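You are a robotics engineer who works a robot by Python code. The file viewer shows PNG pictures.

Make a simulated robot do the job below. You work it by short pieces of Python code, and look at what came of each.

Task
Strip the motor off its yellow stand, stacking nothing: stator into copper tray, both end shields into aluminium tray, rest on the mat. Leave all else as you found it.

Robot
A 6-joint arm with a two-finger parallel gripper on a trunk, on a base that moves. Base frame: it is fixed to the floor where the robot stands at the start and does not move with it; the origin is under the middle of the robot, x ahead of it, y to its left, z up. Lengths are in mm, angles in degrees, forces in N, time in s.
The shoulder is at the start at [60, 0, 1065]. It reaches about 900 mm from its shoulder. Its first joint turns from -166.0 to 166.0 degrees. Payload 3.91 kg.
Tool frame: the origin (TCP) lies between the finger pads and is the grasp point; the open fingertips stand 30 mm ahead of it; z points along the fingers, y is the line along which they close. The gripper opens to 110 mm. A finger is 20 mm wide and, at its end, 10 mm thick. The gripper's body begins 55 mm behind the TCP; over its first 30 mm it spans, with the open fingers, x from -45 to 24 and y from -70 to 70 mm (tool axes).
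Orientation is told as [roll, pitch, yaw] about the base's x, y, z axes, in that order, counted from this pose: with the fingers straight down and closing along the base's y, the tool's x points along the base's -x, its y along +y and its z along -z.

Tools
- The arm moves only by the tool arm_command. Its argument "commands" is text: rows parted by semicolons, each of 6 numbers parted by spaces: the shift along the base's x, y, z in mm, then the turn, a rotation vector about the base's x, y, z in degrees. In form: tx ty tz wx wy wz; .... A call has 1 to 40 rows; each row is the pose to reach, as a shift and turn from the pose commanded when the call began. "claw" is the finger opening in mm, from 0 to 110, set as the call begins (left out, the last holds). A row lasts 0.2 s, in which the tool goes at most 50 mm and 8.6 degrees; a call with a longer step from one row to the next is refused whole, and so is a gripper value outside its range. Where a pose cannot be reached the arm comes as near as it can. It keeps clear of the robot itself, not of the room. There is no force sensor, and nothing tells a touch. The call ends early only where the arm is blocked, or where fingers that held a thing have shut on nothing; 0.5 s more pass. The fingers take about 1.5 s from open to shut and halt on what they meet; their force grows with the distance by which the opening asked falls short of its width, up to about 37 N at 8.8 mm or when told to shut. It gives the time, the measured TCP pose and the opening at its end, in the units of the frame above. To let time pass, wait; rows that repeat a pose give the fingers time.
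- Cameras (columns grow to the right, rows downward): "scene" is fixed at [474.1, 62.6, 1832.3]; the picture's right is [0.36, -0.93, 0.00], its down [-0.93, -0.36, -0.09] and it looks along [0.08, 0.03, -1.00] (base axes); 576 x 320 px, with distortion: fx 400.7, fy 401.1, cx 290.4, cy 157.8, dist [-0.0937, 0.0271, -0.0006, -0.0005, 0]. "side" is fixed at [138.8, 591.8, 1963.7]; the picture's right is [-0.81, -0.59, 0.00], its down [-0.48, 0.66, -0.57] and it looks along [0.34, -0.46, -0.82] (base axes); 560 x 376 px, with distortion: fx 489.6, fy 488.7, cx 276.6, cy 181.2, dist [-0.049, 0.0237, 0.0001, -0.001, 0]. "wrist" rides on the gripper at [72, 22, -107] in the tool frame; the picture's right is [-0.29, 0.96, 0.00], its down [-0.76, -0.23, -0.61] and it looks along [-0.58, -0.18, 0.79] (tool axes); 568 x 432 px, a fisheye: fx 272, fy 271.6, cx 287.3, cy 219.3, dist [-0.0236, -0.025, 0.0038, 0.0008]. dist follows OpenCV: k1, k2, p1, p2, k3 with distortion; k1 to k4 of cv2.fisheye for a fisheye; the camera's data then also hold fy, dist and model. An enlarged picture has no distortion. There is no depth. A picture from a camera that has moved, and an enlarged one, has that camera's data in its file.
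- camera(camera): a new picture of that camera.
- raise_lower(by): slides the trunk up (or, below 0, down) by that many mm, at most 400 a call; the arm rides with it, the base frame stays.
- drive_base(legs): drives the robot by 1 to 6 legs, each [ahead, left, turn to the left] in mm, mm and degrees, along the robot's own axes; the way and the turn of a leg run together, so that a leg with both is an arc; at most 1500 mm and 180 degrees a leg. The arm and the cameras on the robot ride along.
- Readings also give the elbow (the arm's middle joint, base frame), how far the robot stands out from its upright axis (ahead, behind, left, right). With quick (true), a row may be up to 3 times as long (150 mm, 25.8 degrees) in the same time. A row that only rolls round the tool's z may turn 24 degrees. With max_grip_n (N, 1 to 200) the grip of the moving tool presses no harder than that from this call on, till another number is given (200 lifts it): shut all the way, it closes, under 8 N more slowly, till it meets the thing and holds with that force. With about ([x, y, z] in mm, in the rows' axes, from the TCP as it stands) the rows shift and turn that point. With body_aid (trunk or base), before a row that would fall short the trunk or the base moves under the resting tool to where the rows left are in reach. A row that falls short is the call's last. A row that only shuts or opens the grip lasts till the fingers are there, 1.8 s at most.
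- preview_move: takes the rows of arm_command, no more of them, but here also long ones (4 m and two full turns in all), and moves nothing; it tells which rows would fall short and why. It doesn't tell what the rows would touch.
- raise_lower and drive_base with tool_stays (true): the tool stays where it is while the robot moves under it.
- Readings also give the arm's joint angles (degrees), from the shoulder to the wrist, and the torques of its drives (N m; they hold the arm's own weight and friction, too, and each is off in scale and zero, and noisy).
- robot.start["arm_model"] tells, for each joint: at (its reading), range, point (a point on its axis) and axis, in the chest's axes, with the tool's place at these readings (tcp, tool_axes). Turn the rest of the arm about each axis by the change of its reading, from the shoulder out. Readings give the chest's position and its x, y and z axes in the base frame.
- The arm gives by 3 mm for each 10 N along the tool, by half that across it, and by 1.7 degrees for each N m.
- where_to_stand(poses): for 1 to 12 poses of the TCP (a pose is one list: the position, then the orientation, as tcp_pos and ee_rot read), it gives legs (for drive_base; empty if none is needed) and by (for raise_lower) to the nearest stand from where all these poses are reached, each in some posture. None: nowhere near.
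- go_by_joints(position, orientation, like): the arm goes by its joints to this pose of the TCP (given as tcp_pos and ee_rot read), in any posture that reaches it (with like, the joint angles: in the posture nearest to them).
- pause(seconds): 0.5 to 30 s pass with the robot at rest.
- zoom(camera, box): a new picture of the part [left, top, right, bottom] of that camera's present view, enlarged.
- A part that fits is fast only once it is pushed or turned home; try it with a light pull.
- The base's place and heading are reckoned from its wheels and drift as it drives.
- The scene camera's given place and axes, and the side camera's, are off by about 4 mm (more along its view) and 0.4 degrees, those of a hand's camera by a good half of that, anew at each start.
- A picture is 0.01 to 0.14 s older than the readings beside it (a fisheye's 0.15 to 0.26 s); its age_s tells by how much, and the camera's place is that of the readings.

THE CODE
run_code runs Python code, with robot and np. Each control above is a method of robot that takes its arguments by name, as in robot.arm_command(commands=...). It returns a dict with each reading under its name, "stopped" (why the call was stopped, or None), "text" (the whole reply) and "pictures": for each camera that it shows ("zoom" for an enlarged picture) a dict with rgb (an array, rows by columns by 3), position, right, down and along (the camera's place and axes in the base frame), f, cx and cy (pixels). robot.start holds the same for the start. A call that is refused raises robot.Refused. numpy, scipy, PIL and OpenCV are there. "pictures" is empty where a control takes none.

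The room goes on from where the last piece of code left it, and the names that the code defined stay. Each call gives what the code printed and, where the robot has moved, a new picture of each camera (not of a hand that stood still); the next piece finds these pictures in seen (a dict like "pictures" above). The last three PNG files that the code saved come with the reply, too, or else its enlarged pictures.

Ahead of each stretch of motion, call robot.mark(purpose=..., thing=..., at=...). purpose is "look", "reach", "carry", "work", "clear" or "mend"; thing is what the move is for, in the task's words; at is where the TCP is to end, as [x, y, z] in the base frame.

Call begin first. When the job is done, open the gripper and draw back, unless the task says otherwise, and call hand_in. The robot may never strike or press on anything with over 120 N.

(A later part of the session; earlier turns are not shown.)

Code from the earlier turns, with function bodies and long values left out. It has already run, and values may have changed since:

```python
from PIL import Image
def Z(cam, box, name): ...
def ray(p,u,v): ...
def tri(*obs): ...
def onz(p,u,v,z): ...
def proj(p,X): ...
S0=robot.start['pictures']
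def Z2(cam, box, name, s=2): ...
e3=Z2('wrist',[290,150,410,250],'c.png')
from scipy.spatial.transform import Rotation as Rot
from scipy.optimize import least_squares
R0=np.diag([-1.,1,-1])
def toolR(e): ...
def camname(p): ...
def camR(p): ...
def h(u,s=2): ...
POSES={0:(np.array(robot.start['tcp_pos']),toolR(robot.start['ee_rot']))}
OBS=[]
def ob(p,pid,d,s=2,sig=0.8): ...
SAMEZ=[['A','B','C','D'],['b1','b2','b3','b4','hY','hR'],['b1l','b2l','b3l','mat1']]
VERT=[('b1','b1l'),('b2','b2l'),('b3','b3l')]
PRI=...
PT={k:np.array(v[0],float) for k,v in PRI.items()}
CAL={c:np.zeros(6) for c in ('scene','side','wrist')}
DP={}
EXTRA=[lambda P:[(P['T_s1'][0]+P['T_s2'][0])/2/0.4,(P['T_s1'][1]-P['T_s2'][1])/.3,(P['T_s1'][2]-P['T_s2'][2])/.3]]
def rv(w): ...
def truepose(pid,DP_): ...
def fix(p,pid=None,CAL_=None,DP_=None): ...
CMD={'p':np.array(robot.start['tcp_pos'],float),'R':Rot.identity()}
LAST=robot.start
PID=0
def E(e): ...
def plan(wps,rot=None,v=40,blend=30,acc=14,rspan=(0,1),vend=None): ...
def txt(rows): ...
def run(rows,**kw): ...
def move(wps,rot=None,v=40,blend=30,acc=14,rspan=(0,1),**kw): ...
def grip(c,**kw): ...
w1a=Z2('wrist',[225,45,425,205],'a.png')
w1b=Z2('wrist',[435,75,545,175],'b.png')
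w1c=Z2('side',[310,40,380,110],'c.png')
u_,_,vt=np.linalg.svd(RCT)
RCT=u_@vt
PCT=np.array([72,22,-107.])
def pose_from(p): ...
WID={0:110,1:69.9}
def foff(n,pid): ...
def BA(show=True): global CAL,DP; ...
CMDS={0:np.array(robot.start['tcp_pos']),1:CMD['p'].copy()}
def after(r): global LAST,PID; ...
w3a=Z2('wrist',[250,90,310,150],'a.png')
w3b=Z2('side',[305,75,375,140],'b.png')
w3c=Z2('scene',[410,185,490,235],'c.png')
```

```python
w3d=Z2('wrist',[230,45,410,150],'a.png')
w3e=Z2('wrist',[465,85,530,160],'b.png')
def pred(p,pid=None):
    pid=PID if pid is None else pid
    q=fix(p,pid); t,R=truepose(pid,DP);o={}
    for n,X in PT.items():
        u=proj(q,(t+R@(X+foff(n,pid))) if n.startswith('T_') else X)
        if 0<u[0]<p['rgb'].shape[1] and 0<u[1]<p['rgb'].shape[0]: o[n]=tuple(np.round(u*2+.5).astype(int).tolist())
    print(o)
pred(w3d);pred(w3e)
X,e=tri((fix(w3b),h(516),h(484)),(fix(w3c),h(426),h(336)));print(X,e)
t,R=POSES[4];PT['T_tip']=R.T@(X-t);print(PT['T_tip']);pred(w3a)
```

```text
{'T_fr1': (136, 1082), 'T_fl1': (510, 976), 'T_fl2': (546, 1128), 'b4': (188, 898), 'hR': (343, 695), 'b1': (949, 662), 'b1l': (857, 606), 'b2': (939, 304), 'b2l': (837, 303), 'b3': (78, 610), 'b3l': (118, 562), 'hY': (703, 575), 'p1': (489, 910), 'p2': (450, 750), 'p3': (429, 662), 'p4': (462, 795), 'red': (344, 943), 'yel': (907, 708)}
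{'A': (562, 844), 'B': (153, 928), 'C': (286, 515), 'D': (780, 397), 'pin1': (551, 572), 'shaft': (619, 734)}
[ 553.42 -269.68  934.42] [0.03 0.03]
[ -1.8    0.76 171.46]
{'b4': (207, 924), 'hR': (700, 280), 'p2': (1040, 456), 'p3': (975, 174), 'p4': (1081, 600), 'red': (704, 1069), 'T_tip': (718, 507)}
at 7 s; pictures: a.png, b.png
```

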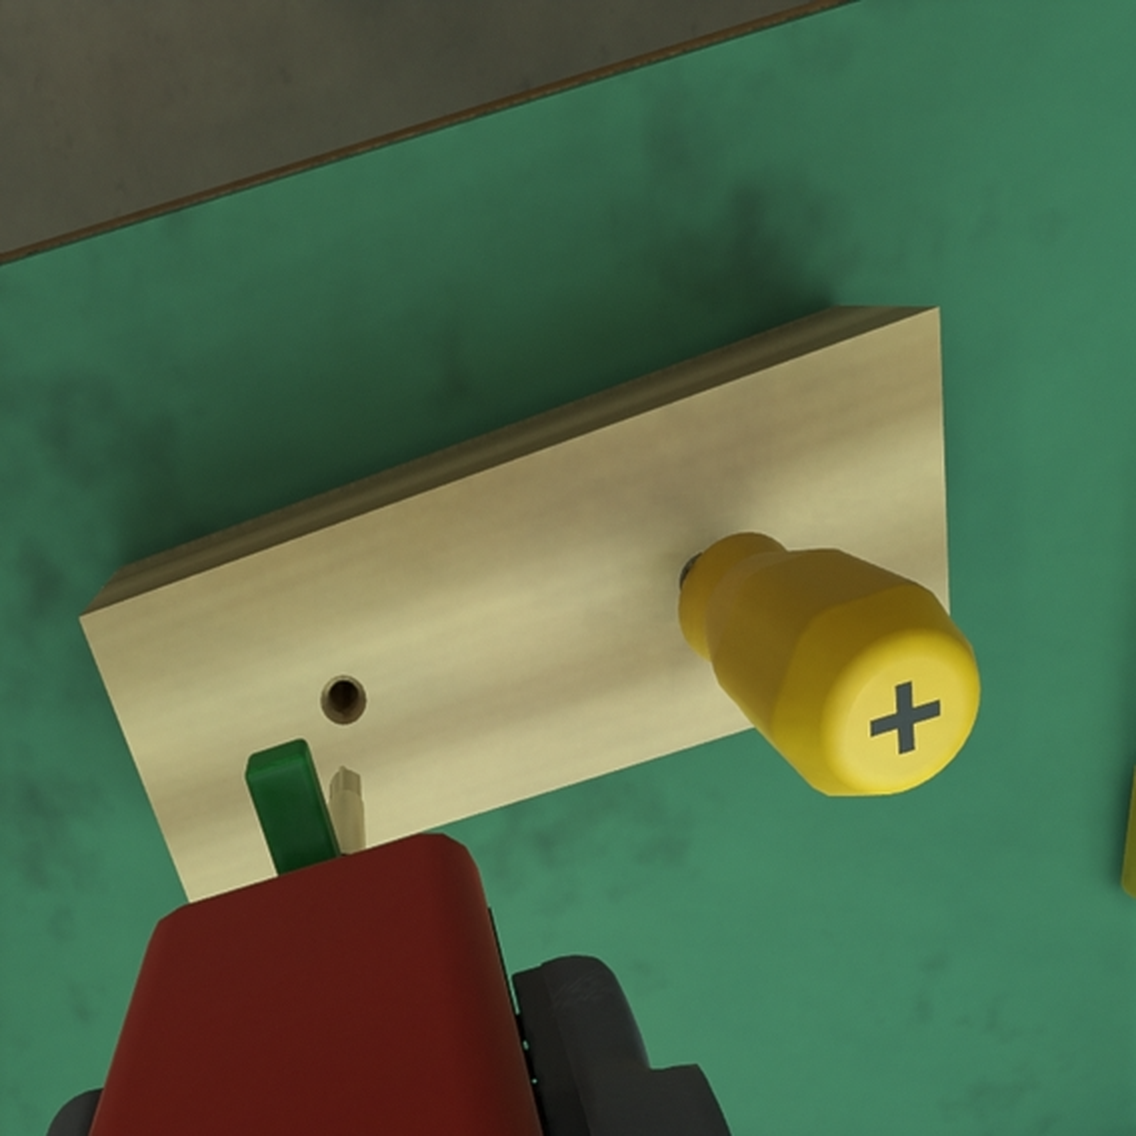

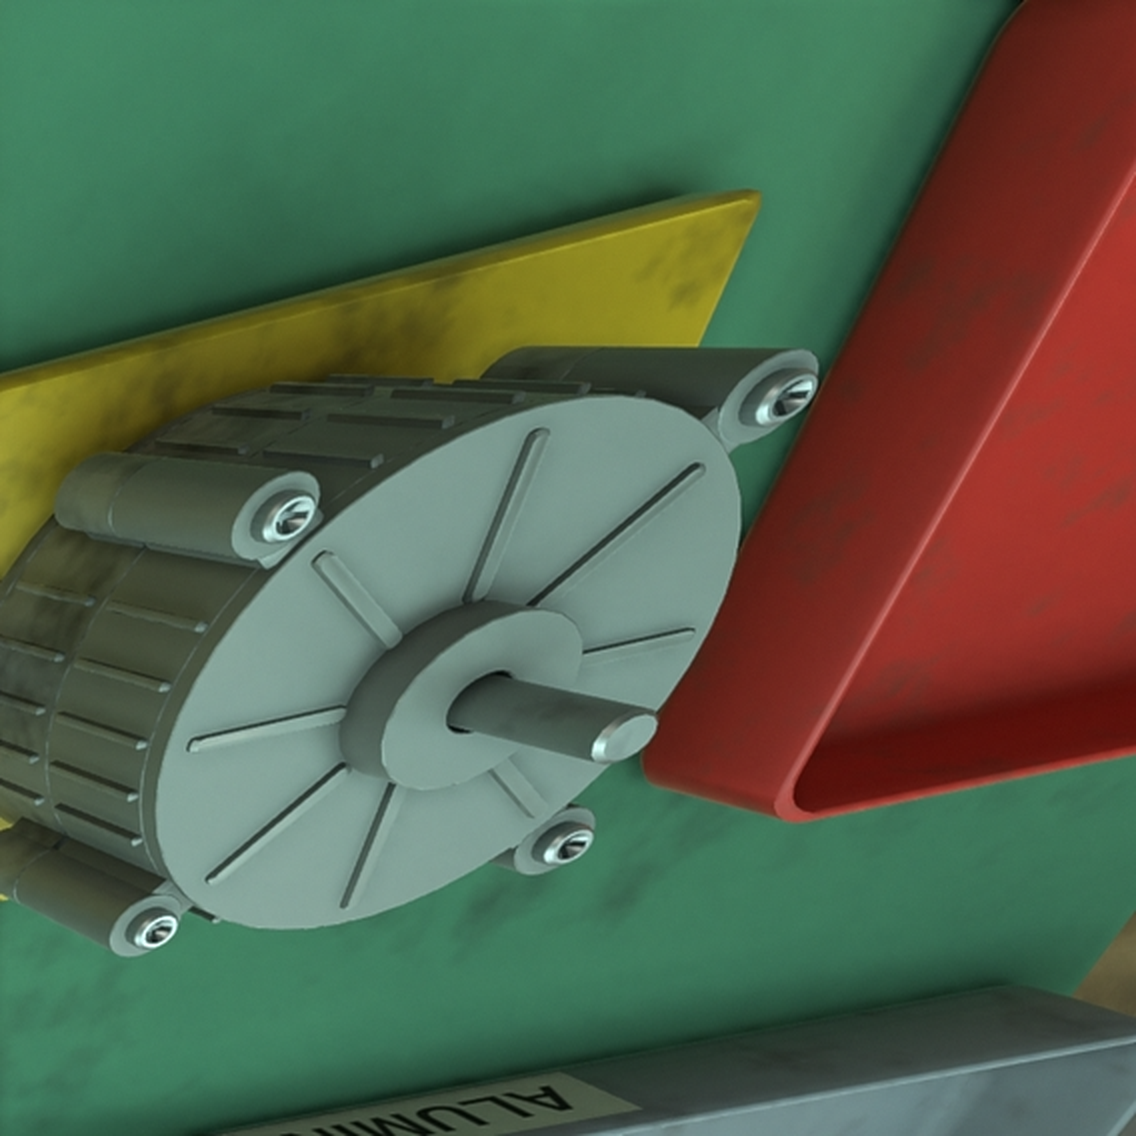

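```python
ob(w3d,4,dict(b2=(939,307),b3=(79,617),hR=(344,699.5),yel=(906,717)))
ob(w3d,4,dict(b2l=(836,306),b3l=(119,568)),sig=1.5)
ob(w3e,4,dict(A=(571,846),B=(158,932),C=(294,518),D=(792,398),shaft=(631,736)),sig=1.2)
ob(w3b,4,dict(T_tip=(516,484),hR=(492,644),b3=(722,595),b4=(505,463)))
ob(w3c,4,dict(T_tip=(426,336),hR=(313.5,319.5),b3=(489,603)))
ob(w3a,4,dict(T_tip=(708,518)),sig=3)
BA(['A','B','C','D','T_tip','shaft','hR'])
```

```text
rms 0.39143929683383083 []
scene [ 4.48  2.87 -6.27 -0.06 -0.16  0.08]
side [1.77 3.32 0.78 0.19 0.12 0.16]
wrist [-0.08 -0.22  2.26  0.   -0.1   0.09]
pose 0 [ 0.29 -0.44  0.98  0.03  0.06  0.01] [ 368.89 -292.25 1114.28] [0.03 0.06 0.01] true-cmd [-0.81 -1.35 -0.02]
pose 1 [ 0.27  0.15 -0.22  0.05 -0.08 -0.  ] [ 552.29 -269.66 1072.19] [-0.05 -0.21 -4.25] true-cmd [-1.01 -1.56  0.19]
pose 4 [-0.37  0.48 -0.65 -0.09  0.04 -0.09] [ 551.26 -270.38 1105.23] [ 0.1   0.06 -4.78] true-cmd [-2.14 -1.28  0.23]
A [707.27  68.84 895.67] [1.32 1.28 1.58]
B [694.79 -14.18 895.68] [1.21 1.13 1.57]
C [611.44  -1.6  895.74] [1.05 1.09 1.56]
D [623.98  81.37 895.71] [1.18 1.26 1.58]
T_tip [ -2.39   0.08 171.04] [0.67 0.75 1.61]
hR [ 553.96 -270.91  872.87] [0.81 0.87 1.52]
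shaft [659.23  33.7  935.08] [1.14 1.16 1.51]
at 7 s; pictures: none, as the robot has not moved
```

```python
def tipnow(pid=None):
    t,R=truepose(PID if pid is None else pid,DP);return t+R@PT['T_tip']
OFF=CMD['p']-tipnow();print(OFF)
tg=PT['C']+OFF+[0,0,6]
robot.mark(purpose='carry',thing='power screwdriver to first screw',at=tg.tolist())
r=move([[622,-215,1103],[tg[0],tg[1]-15,1098],tg],blend=60)
def ZP(cam,X,half,name,pid=None):
    p=seen_now(cam);u=proj(fix(p),X)
    return Z2(cam,[int(u[0]-half),int(u[1]-half),int(u[0]+half),int(u[1]+half)],name)
def seen_now(cam):
    return S0[cam] if cam!='wrist' else robot.camera(camera='wrist')['pictures']['wrist']
a=ZP('wrist',PT['C'],30,'a.png');b=ZP('side',PT['C'],30,'b.png');c=ZP('wrist',PT['shaft']-[0,0,30],65,'c.png')
pred(a);pred(b);pred(c)
```

```text
[ -0.08   1.1  170.81]
PID 5 t 9.6 cmd [ 611.36   -0.51 1072.55] tcp [610.0, -0.1, 1072.6] [0.0, 0.2, -4.7] cam-tcp [ 610.01    0.5  1072.11] [ 0.13  0.03 -4.72] grip 41.7 stopped None
   q [0.1, 41.9, 0.0, 56.2, 0.0, 81.9, 4.7] tau [0.28, -20.18, -0.04, -8.55, 0.02, 0.16, -0.02] chest [0.7, 0.2, 1064.7]
{'C': (570, 609), 'T_tip': (610, 632)}
{'T_fl1': (508, 45), 'A': (7, 384), 'B': (294, 162), 'C': (563, 381), 'D': (276, 614), 'b1': (966, 72), 'b1l': (956, 255), 'pin1': (70, 707), 'shaft': (274, 273), 'T_tip': (552, 372)}
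{'T_fl1': (417, 714), 'T_fl2': (471, 937), 'A': (801, 819), 'B': (278, 927), 'C': (158, 402), 'D': (778, 251), 'pin1': (866, 414), 'shaft': (542, 735), 'T_tip': (177, 413)}
at 10 s; pictures: scene, wrist, side, a.png, b.png, c.png
```

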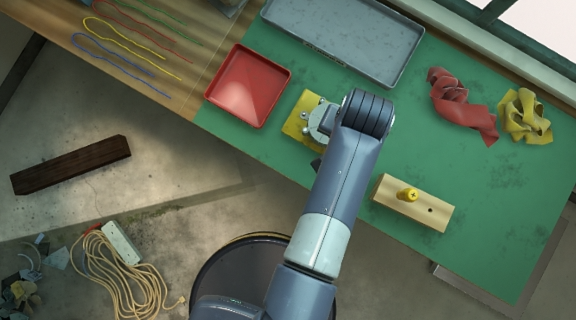

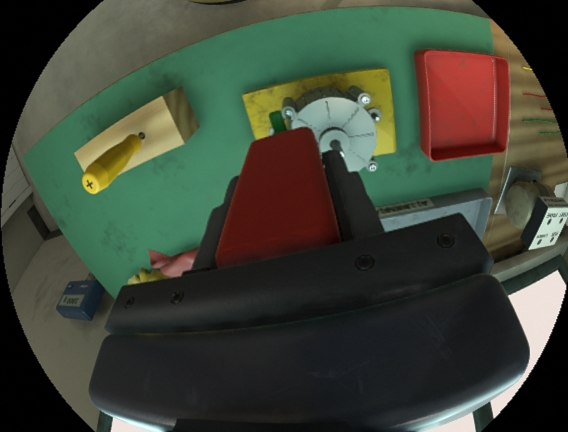

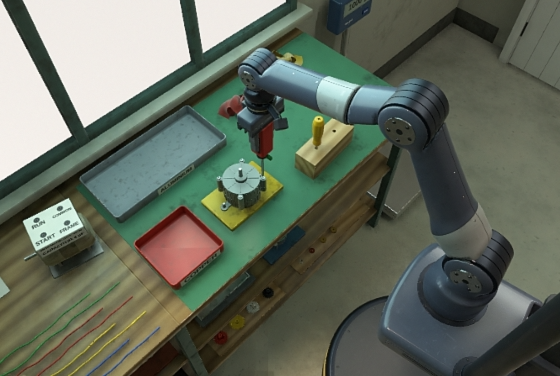

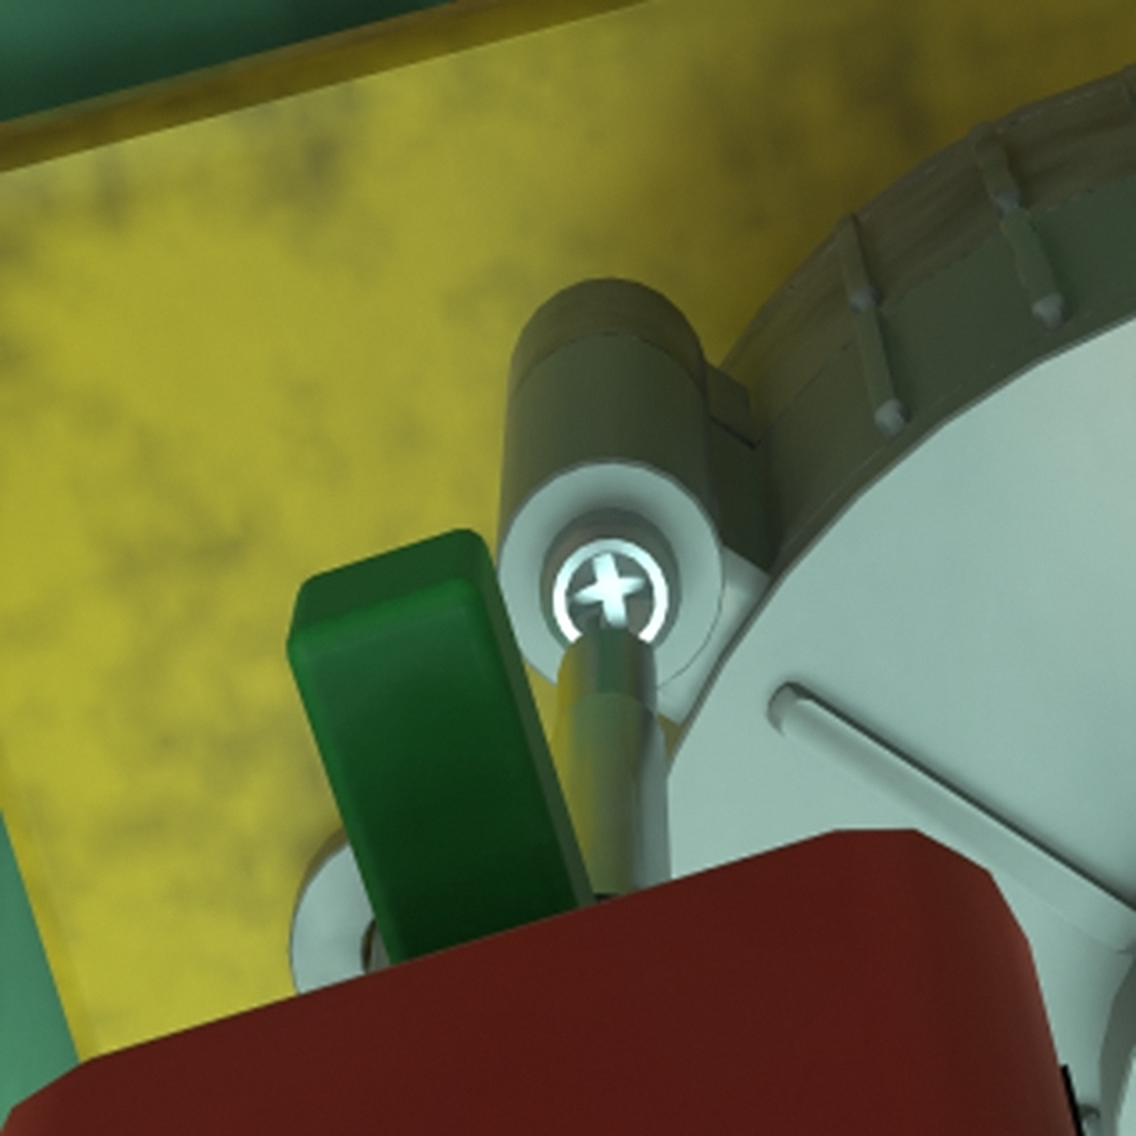

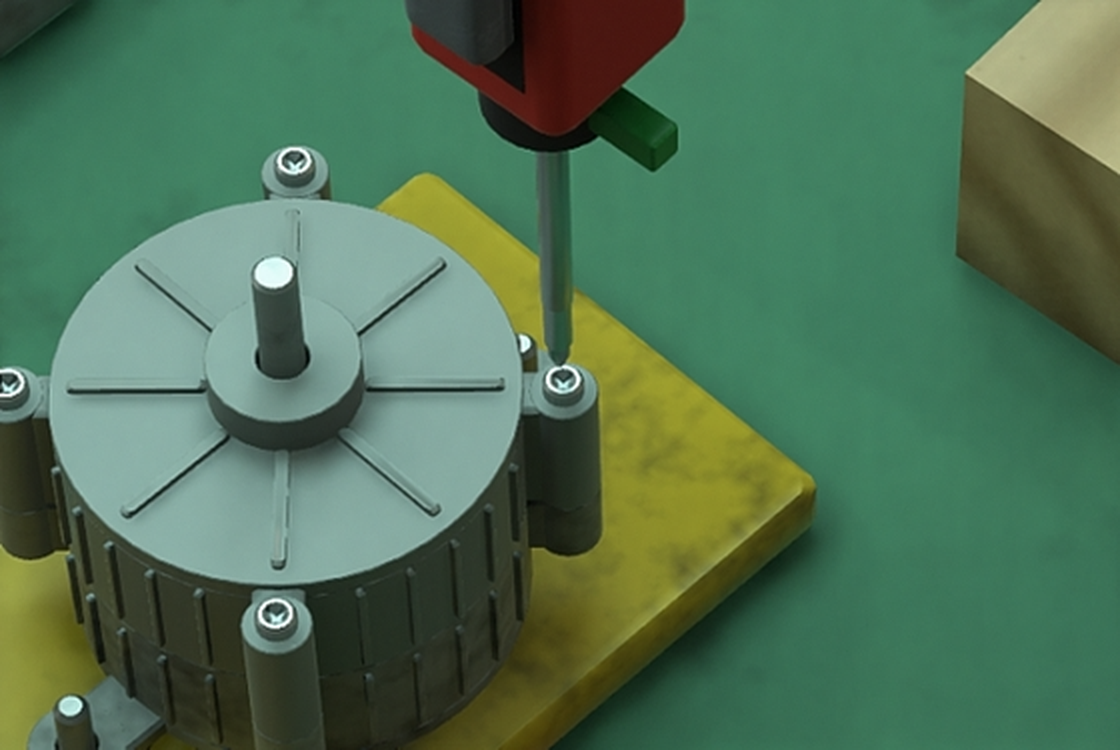

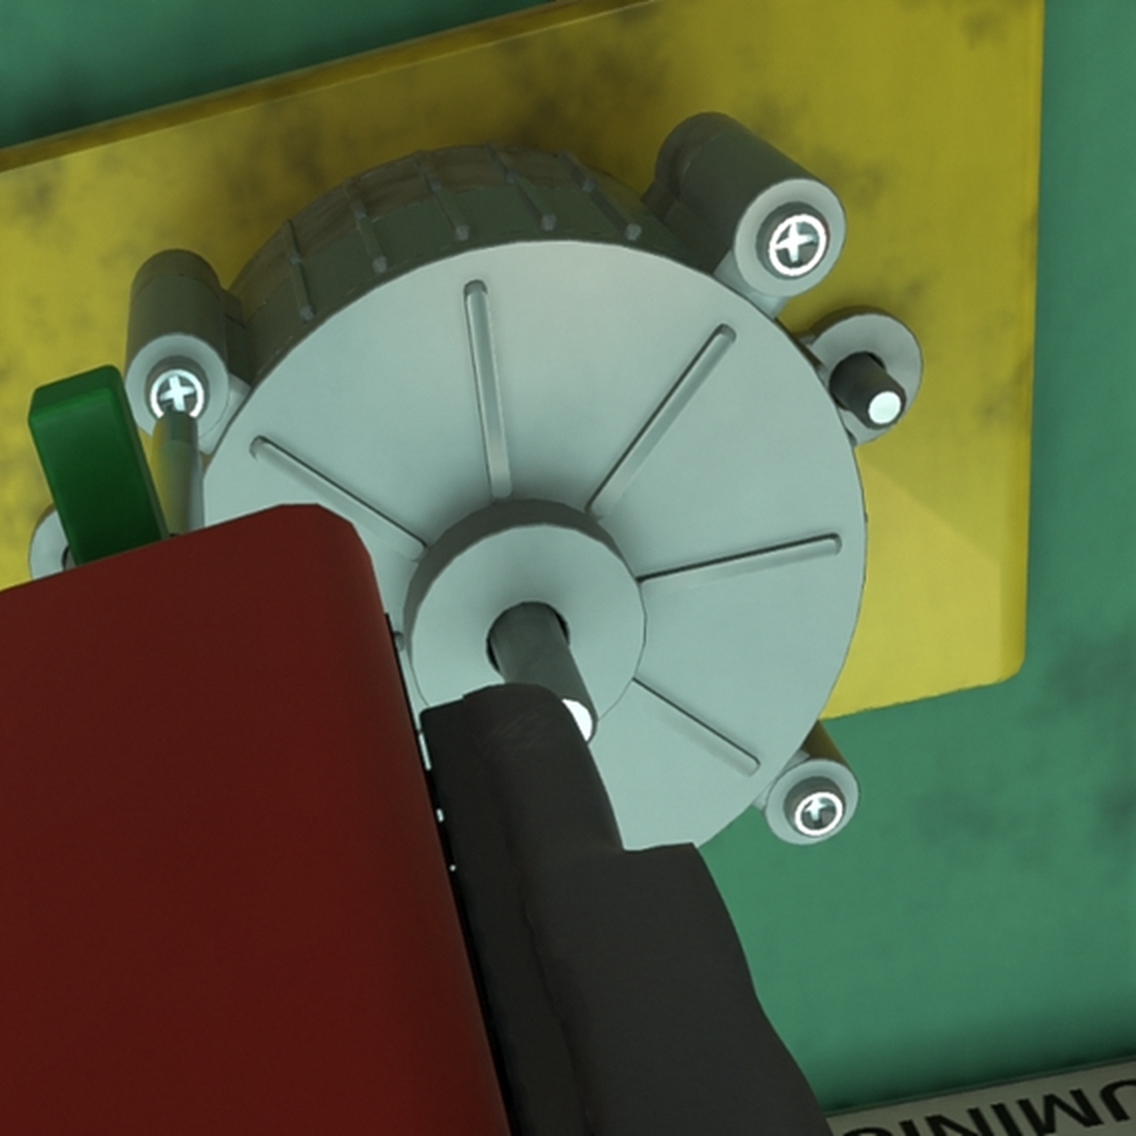

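```python
ob(a,5,dict(C=(611,597),T_tip=(606,629)),sig=2)
ob(b,5,dict(T_tip=(560,365),C=(563,382),B=(294,162),D=(276,614)))
ob(c,5,dict(A=(819,814),D=(797,245),C=(177,396),pin1=(884,407)))
BA(['A','B','C','D','T_tip','shaft','hR'])
print(tipnow()-PT['C'])
TIPA=a
```

```text
rms 0.38867746026400557 []
scene [ 3.47  2.46 -8.55 -0.05 -0.19  0.03]
side [ 1.68  3.92 -3.46  0.16  0.09  0.12]
wrist [-0.11 -0.27  2.25  0.   -0.1   0.06]
pose 0 [-0.01 -0.35  0.99  0.06  0.07  0.03] [ 368.59 -292.16 1114.28] [0.06 0.07 0.03] true-cmd [-1.11 -1.26 -0.02]
pose 1 [ 0.48  0.51 -0.33  0.08 -0.07  0.01] [ 552.49 -269.3  1072.09] [-0.03 -0.21 -4.24] true-cmd [-0.81 -1.2   0.09]
pose 4 [-0.18  0.83 -0.6  -0.07  0.03 -0.07] [ 551.44 -270.03 1105.29] [ 0.11  0.06 -4.76] true-cmd [-1.96 -0.93  0.29]
pose 5 [-0.04 -0.91 -0.03 -0.08 -0.01 -0.04] [ 609.97   -0.41 1072.08] [ 0.05  0.02 -4.76] true-cmd [-1.39  0.1  -0.47]
A [707.92  70.46 894.59] [1.06 1.06 1.43]
B [695.45 -12.91 894.6 ] [0.98 0.96 1.42]
C [611.84  -0.27 894.64] [0.84 0.92 1.41]
D [624.36  82.87 894.66] [0.93 1.04 1.42]
T_tip [ -2.58  -0.17 172.37] [0.63 0.68 1.44]
hR [ 554.34 -270.63  871.7 ] [0.75 0.85 1.39]
shaft [659.74  35.09 934.16] [0.92 0.99 1.38]
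[ 0.65 -0.36  5.07]
at 10 s; pictures: none, as the robot has not moved
```

```python
HC=CMD['p']-(tipnow()-PT['C'])   # command that puts the tip level with head C
robot.mark(purpose='work',thing='undo first screw',at=(HC-[0,0,6.5]).tolist())
r=move([HC+[0,0,2],HC-[0,0,6.5]],v=5,acc=5,blend=2)
a=Z2('wrist',[255,84,315,144],'a.png');b=ZP('side',PT['C']+[0,0,20],30,'b.png')
r=robot.camera(camera='wrist');print(r['text'])
```

```text
PID 6 t 10.5 cmd [ 610.71   -0.15 1060.98] tcp [607.7, -0.2, 1063.7] [0.0, 0.2, -4.8] cam-tcp [ 608.98   -0.87 1063.31] [ 0.07  0.13 -4.78] grip 41.7 stopped None
   q [0.1, 42.3, 0.0, 57.1, 0.0, 80.7, 4.7] tau [0.13, -15.62, -0.07, -6.01, 0.04, -0.32, 0.01] chest [0.7, 0.9, 1064.7]
taken
at 14 s; pictures: scene, wrist, side, a.png, b.png
```

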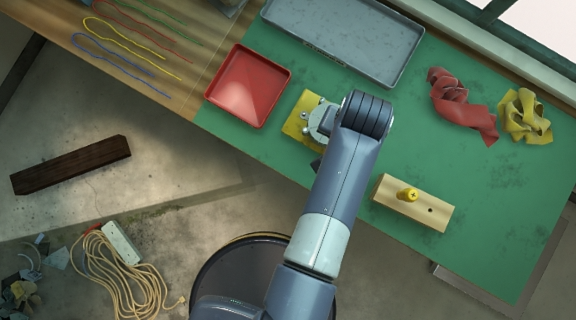

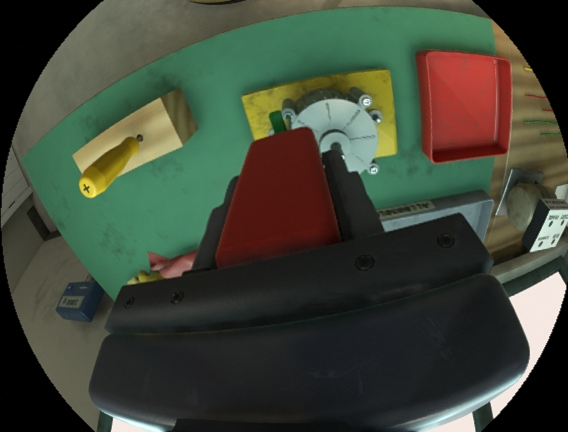

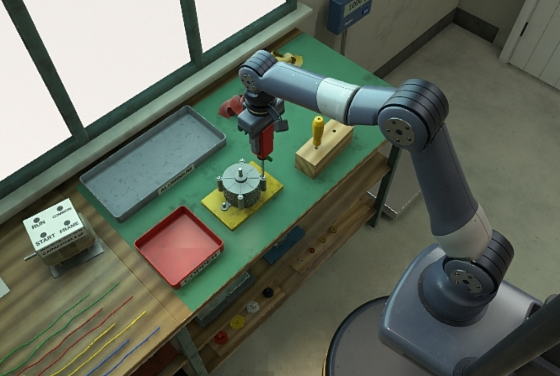

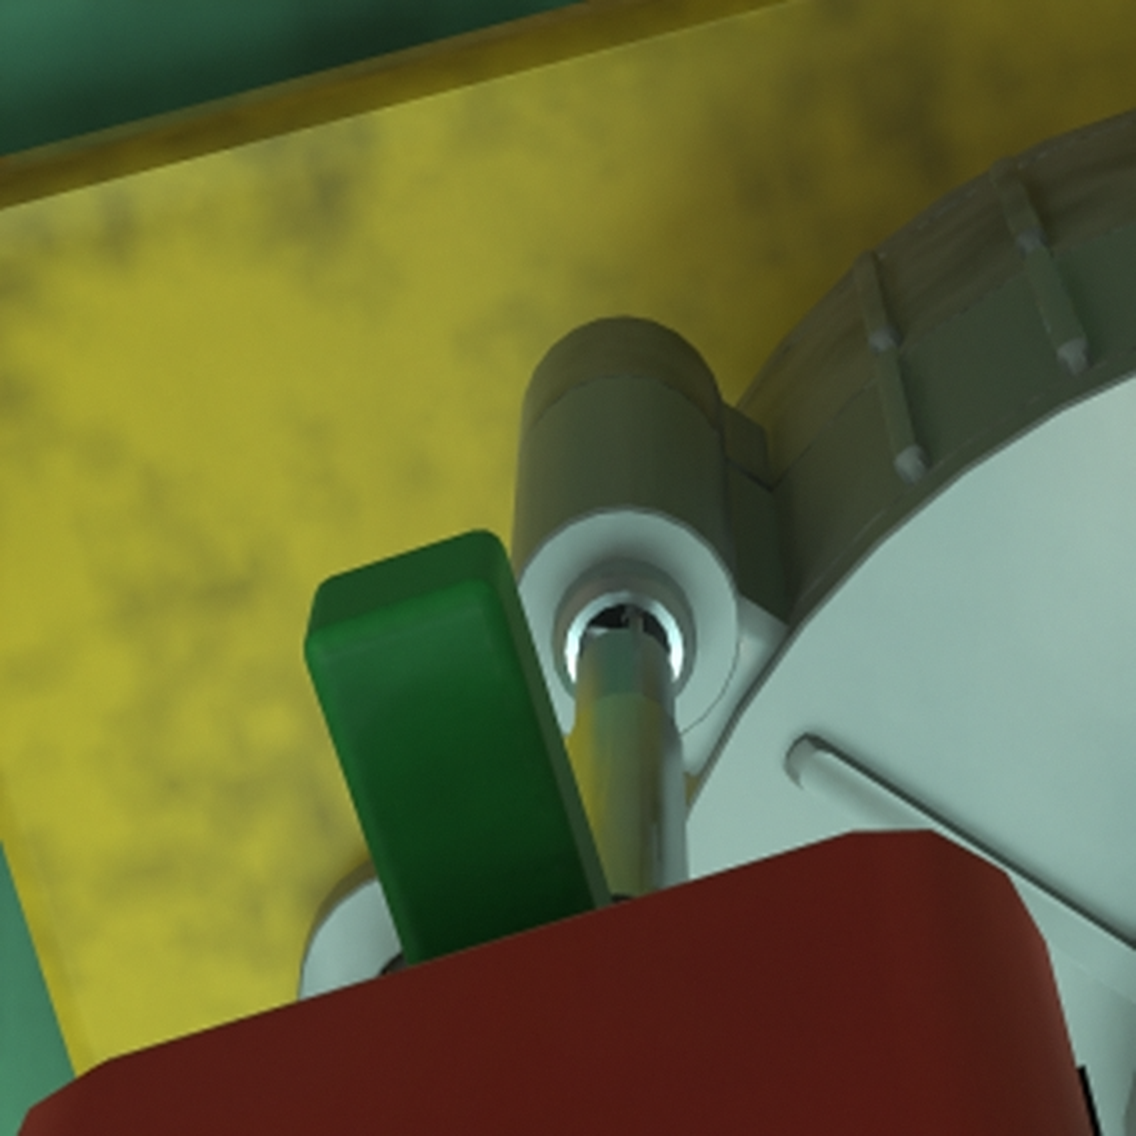

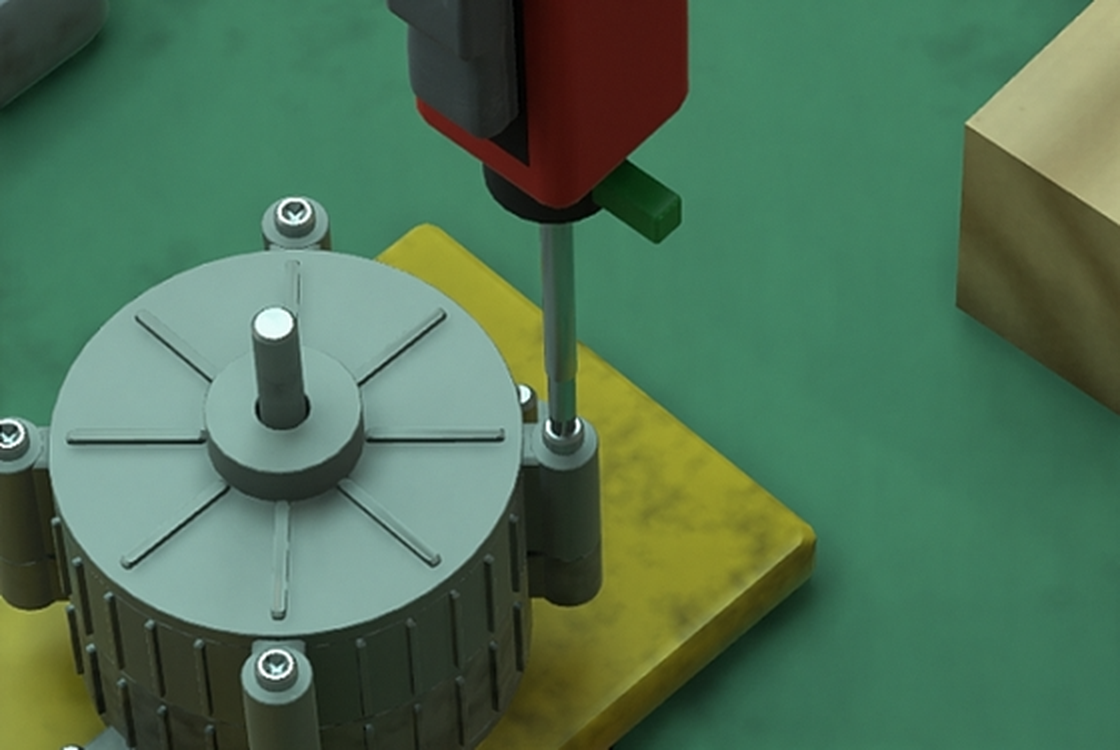

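```python
a=Z2('wrist',[255,84,315,144],'a.png');b=ZP('side',PT['C']+[0,0,20],30,'b.png')
print(pose_from(a)[0])
```

```text
[ 610.79   -0.16 1067.27]
at 19 s; pictures: a.png, b.png
```

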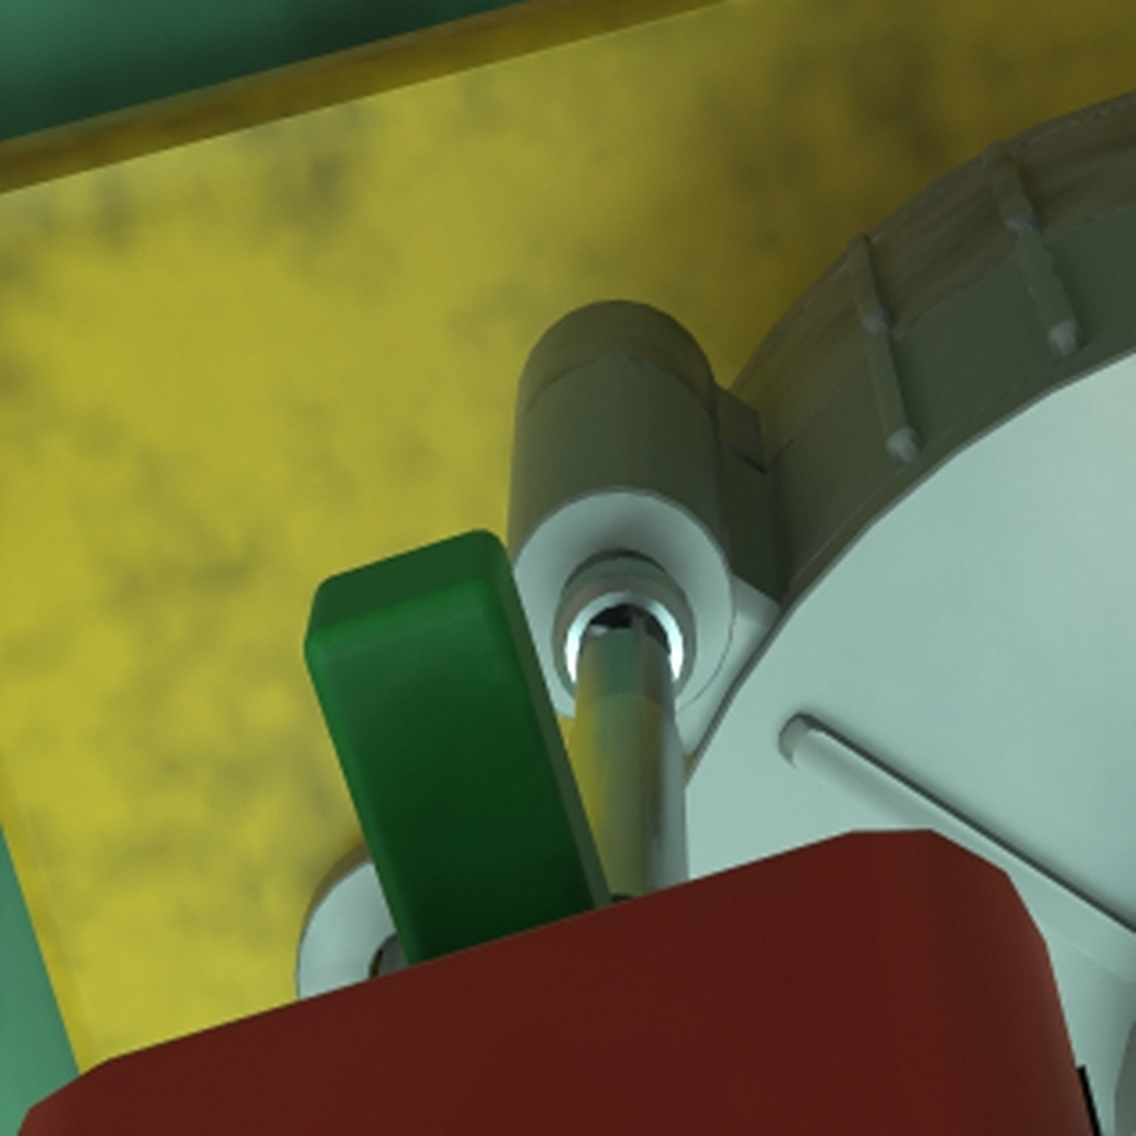

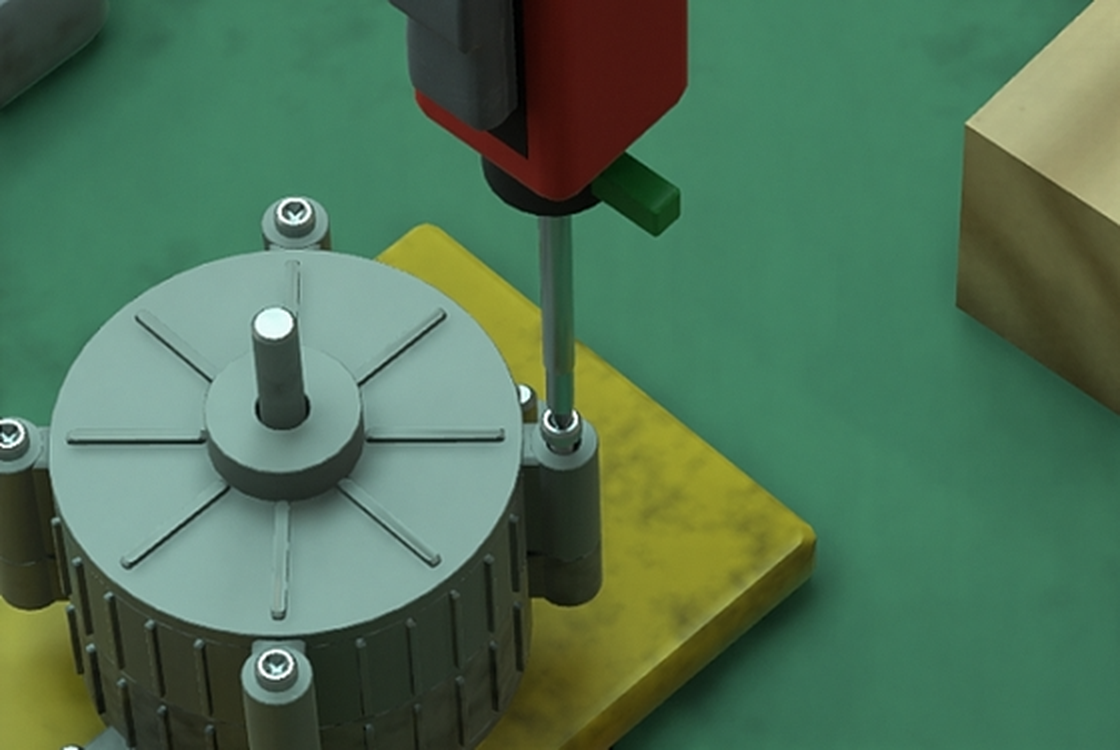

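```python
ims=[]
for i in range(4):
    p=robot.zoom(camera='wrist',box=[265,94,305,134])['pictures']['zoom'];print(pose_from(p)[0]);ims.append(p['rgb'])
Image.fromarray(np.vstack([np.hstack(ims[:2]),np.hstack(ims[2:])])).save('a.png')
b=ZP('side',PT['C']+[0,0,20],30,'b.png')
```

```text
[ 610.79   -0.16 1067.27]
[ 610.79   -0.16 1067.27]
[ 610.79   -0.16 1067.27]
[ 610.79   -0.16 1067.27]
at 27 s; pictures: a.png, b.png
```

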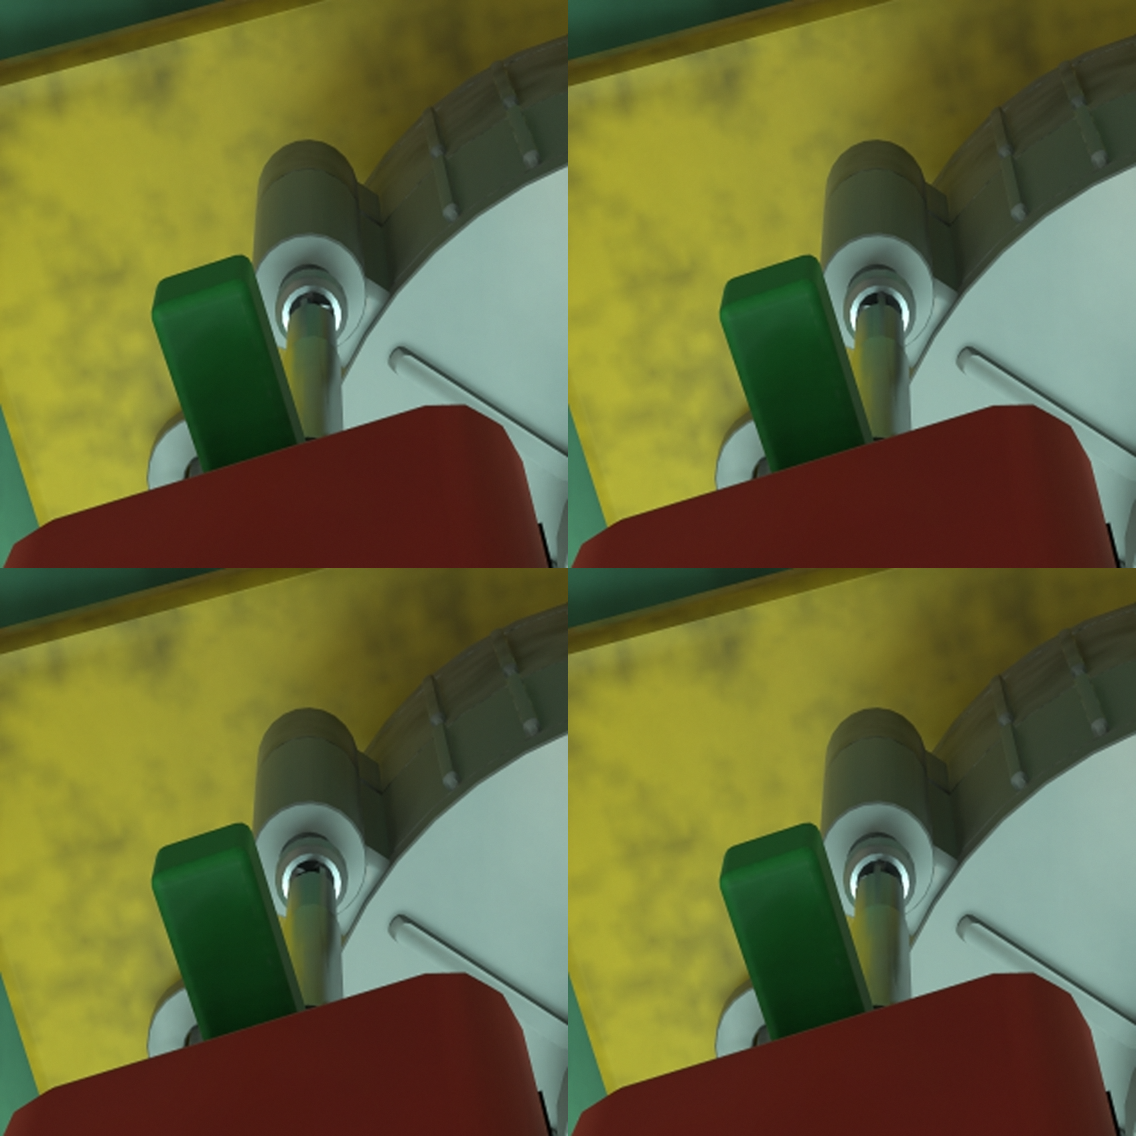

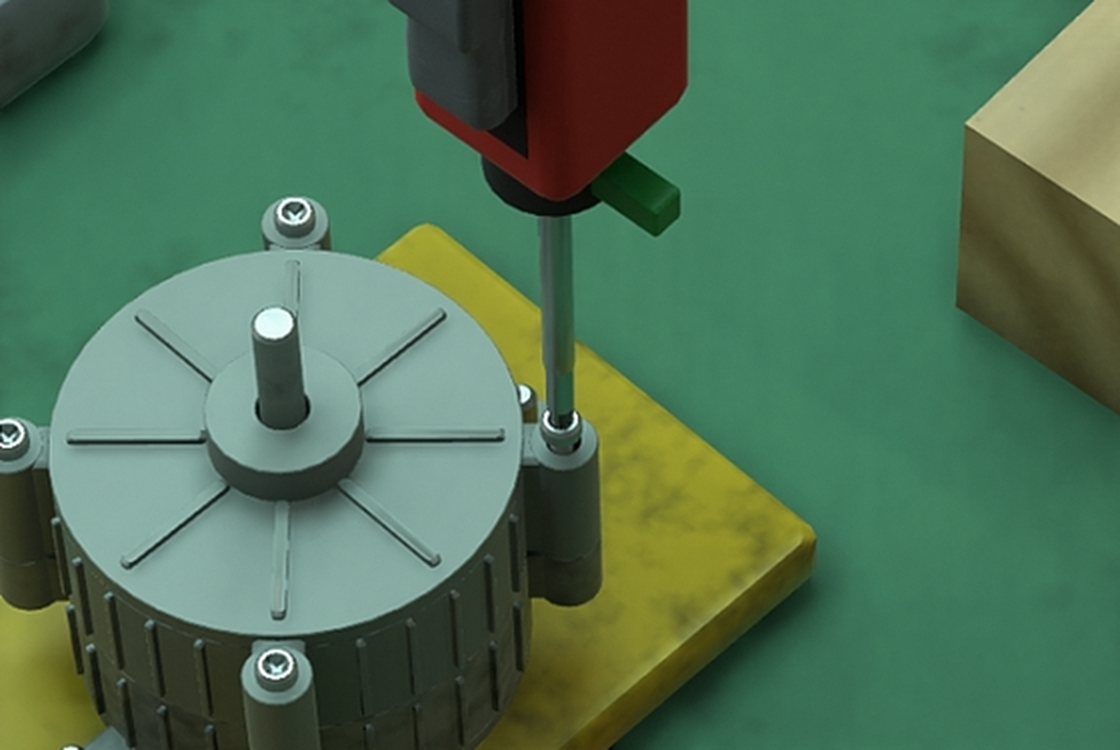

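```python
robot.mark(purpose='carry',thing='power screwdriver off first screw',at=(HC+[0,0,22]).tolist())
r=move(HC+[0,0,22],v=10,acc=6)
a=Z2('wrist',[255,84,315,144],'a.png');b=ZP('side',PT['C']+[0,0,20],30,'b.png')
```

```text
PID 7 t 28.3 cmd [ 610.71   -0.15 1089.48] tcp [609.0, -1.2, 1089.0] [0.0, 0.2, -4.7] cam-tcp [ 610.09   -0.46 1088.74] [ 0.04  0.19 -4.74] grip 41.7 stopped None
   q [0.1, 41.2, 0.0, 54.5, 0.0, 84.3, 4.6] tau [0.33, -19.8, -0.03, -8.42, -0.03, 0.12, 0.02] chest [1.5, 0.9, 1063.9]
at 28 s; pictures: scene, wrist, side, a.png, b.png
```

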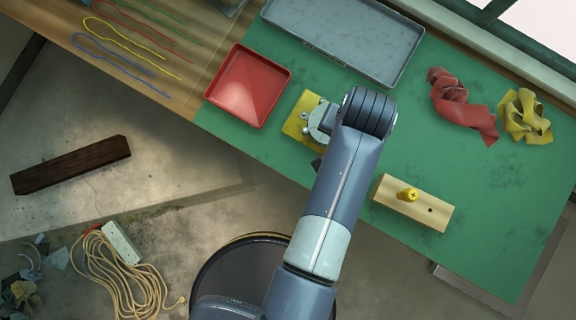

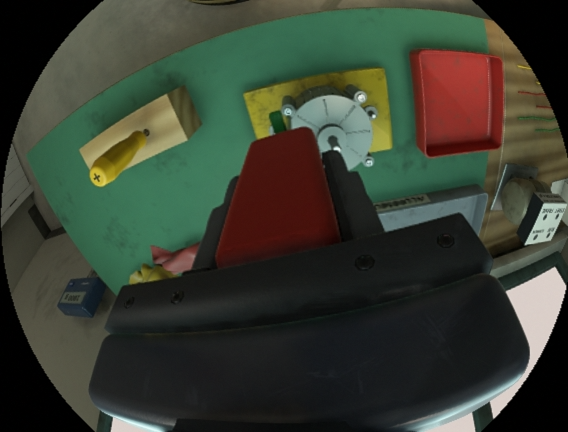

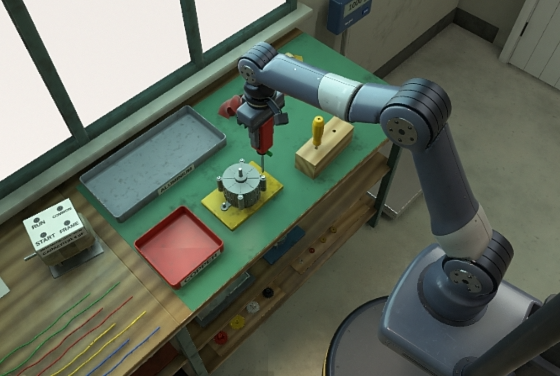

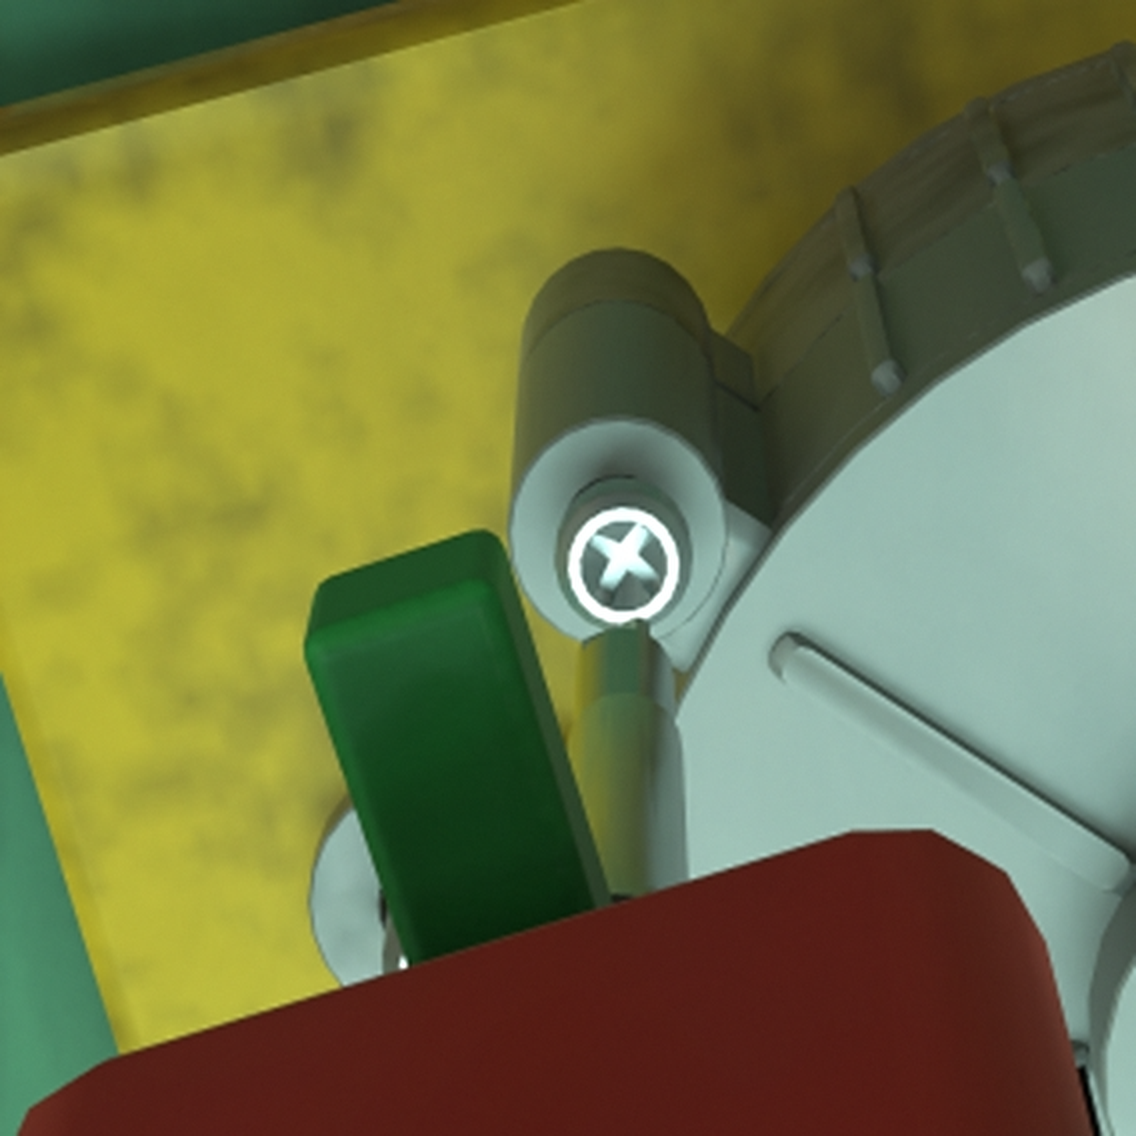

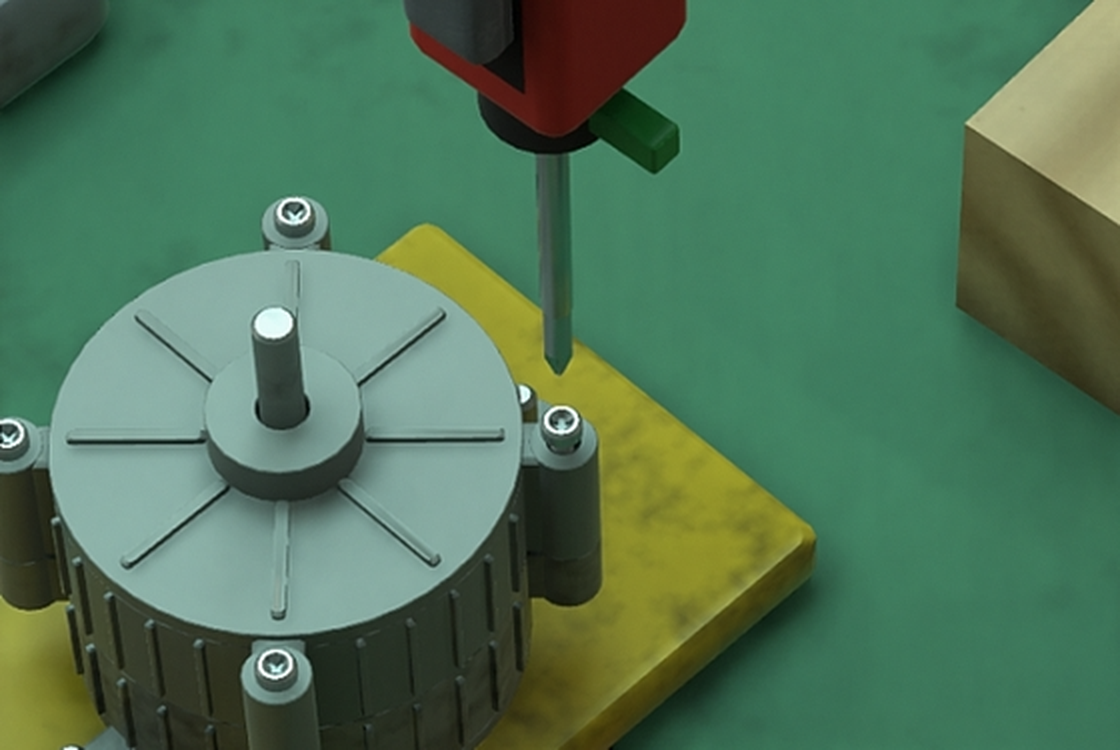

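```python
def hover(n,label):
    global a,b
    tg=HC+PT[n]-PT[CUR]+[0,0,5]
    robot.mark(purpose='carry',thing='power screwdriver to %s screw'%label,at=tg.tolist())
    wps=[[tg[0],tg[1],tg[2]+17],tg]
    if CMD['p'][2]<HC[2]+10: wps=[HC+[0,0,24]]+wps
    move(wps,v=30,acc=10,blend=11)
    a=Z2('wrist',[255,84,315,144],'a.png');b=ZP('side',PT[n]+[0,0,10],30,'b.png')
    pred(a);pred(b)
CUR='C'
hover('D','second')
```

```text
PID 8 t 30.0 cmd [ 623.23   82.99 1072.5 ] tcp [621.0, 83.0, 1072.0] [0.0, 0.2, -4.7] cam-tcp [ 622.58   81.74 1071.22] [ 0.    0.06 -4.82] grip 41.7 stopped None
   q [-8.3, 44.9, 0.0, 51.2, 0.1, 84.0, 13.1] tau [-0.12, -20.99, -0.07, -8.68, -0.02, 0.11, 0.05] chest [1.5, 1.1, 1063.9]
{'D': (643, 595), 'pin1': (1082, 872), 'T_tip': (625, 631)}
{'T_fl1': (499, 87), 'T_fl2': (424, 33), 'A': (307, 184), 'C': (862, 181), 'D': (576, 414), 'pin1': (371, 507), 'shaft': (574, 74), 'T_tip': (577, 397)}
at 30 s; pictures: scene, wrist, side, a.png, b.png
```

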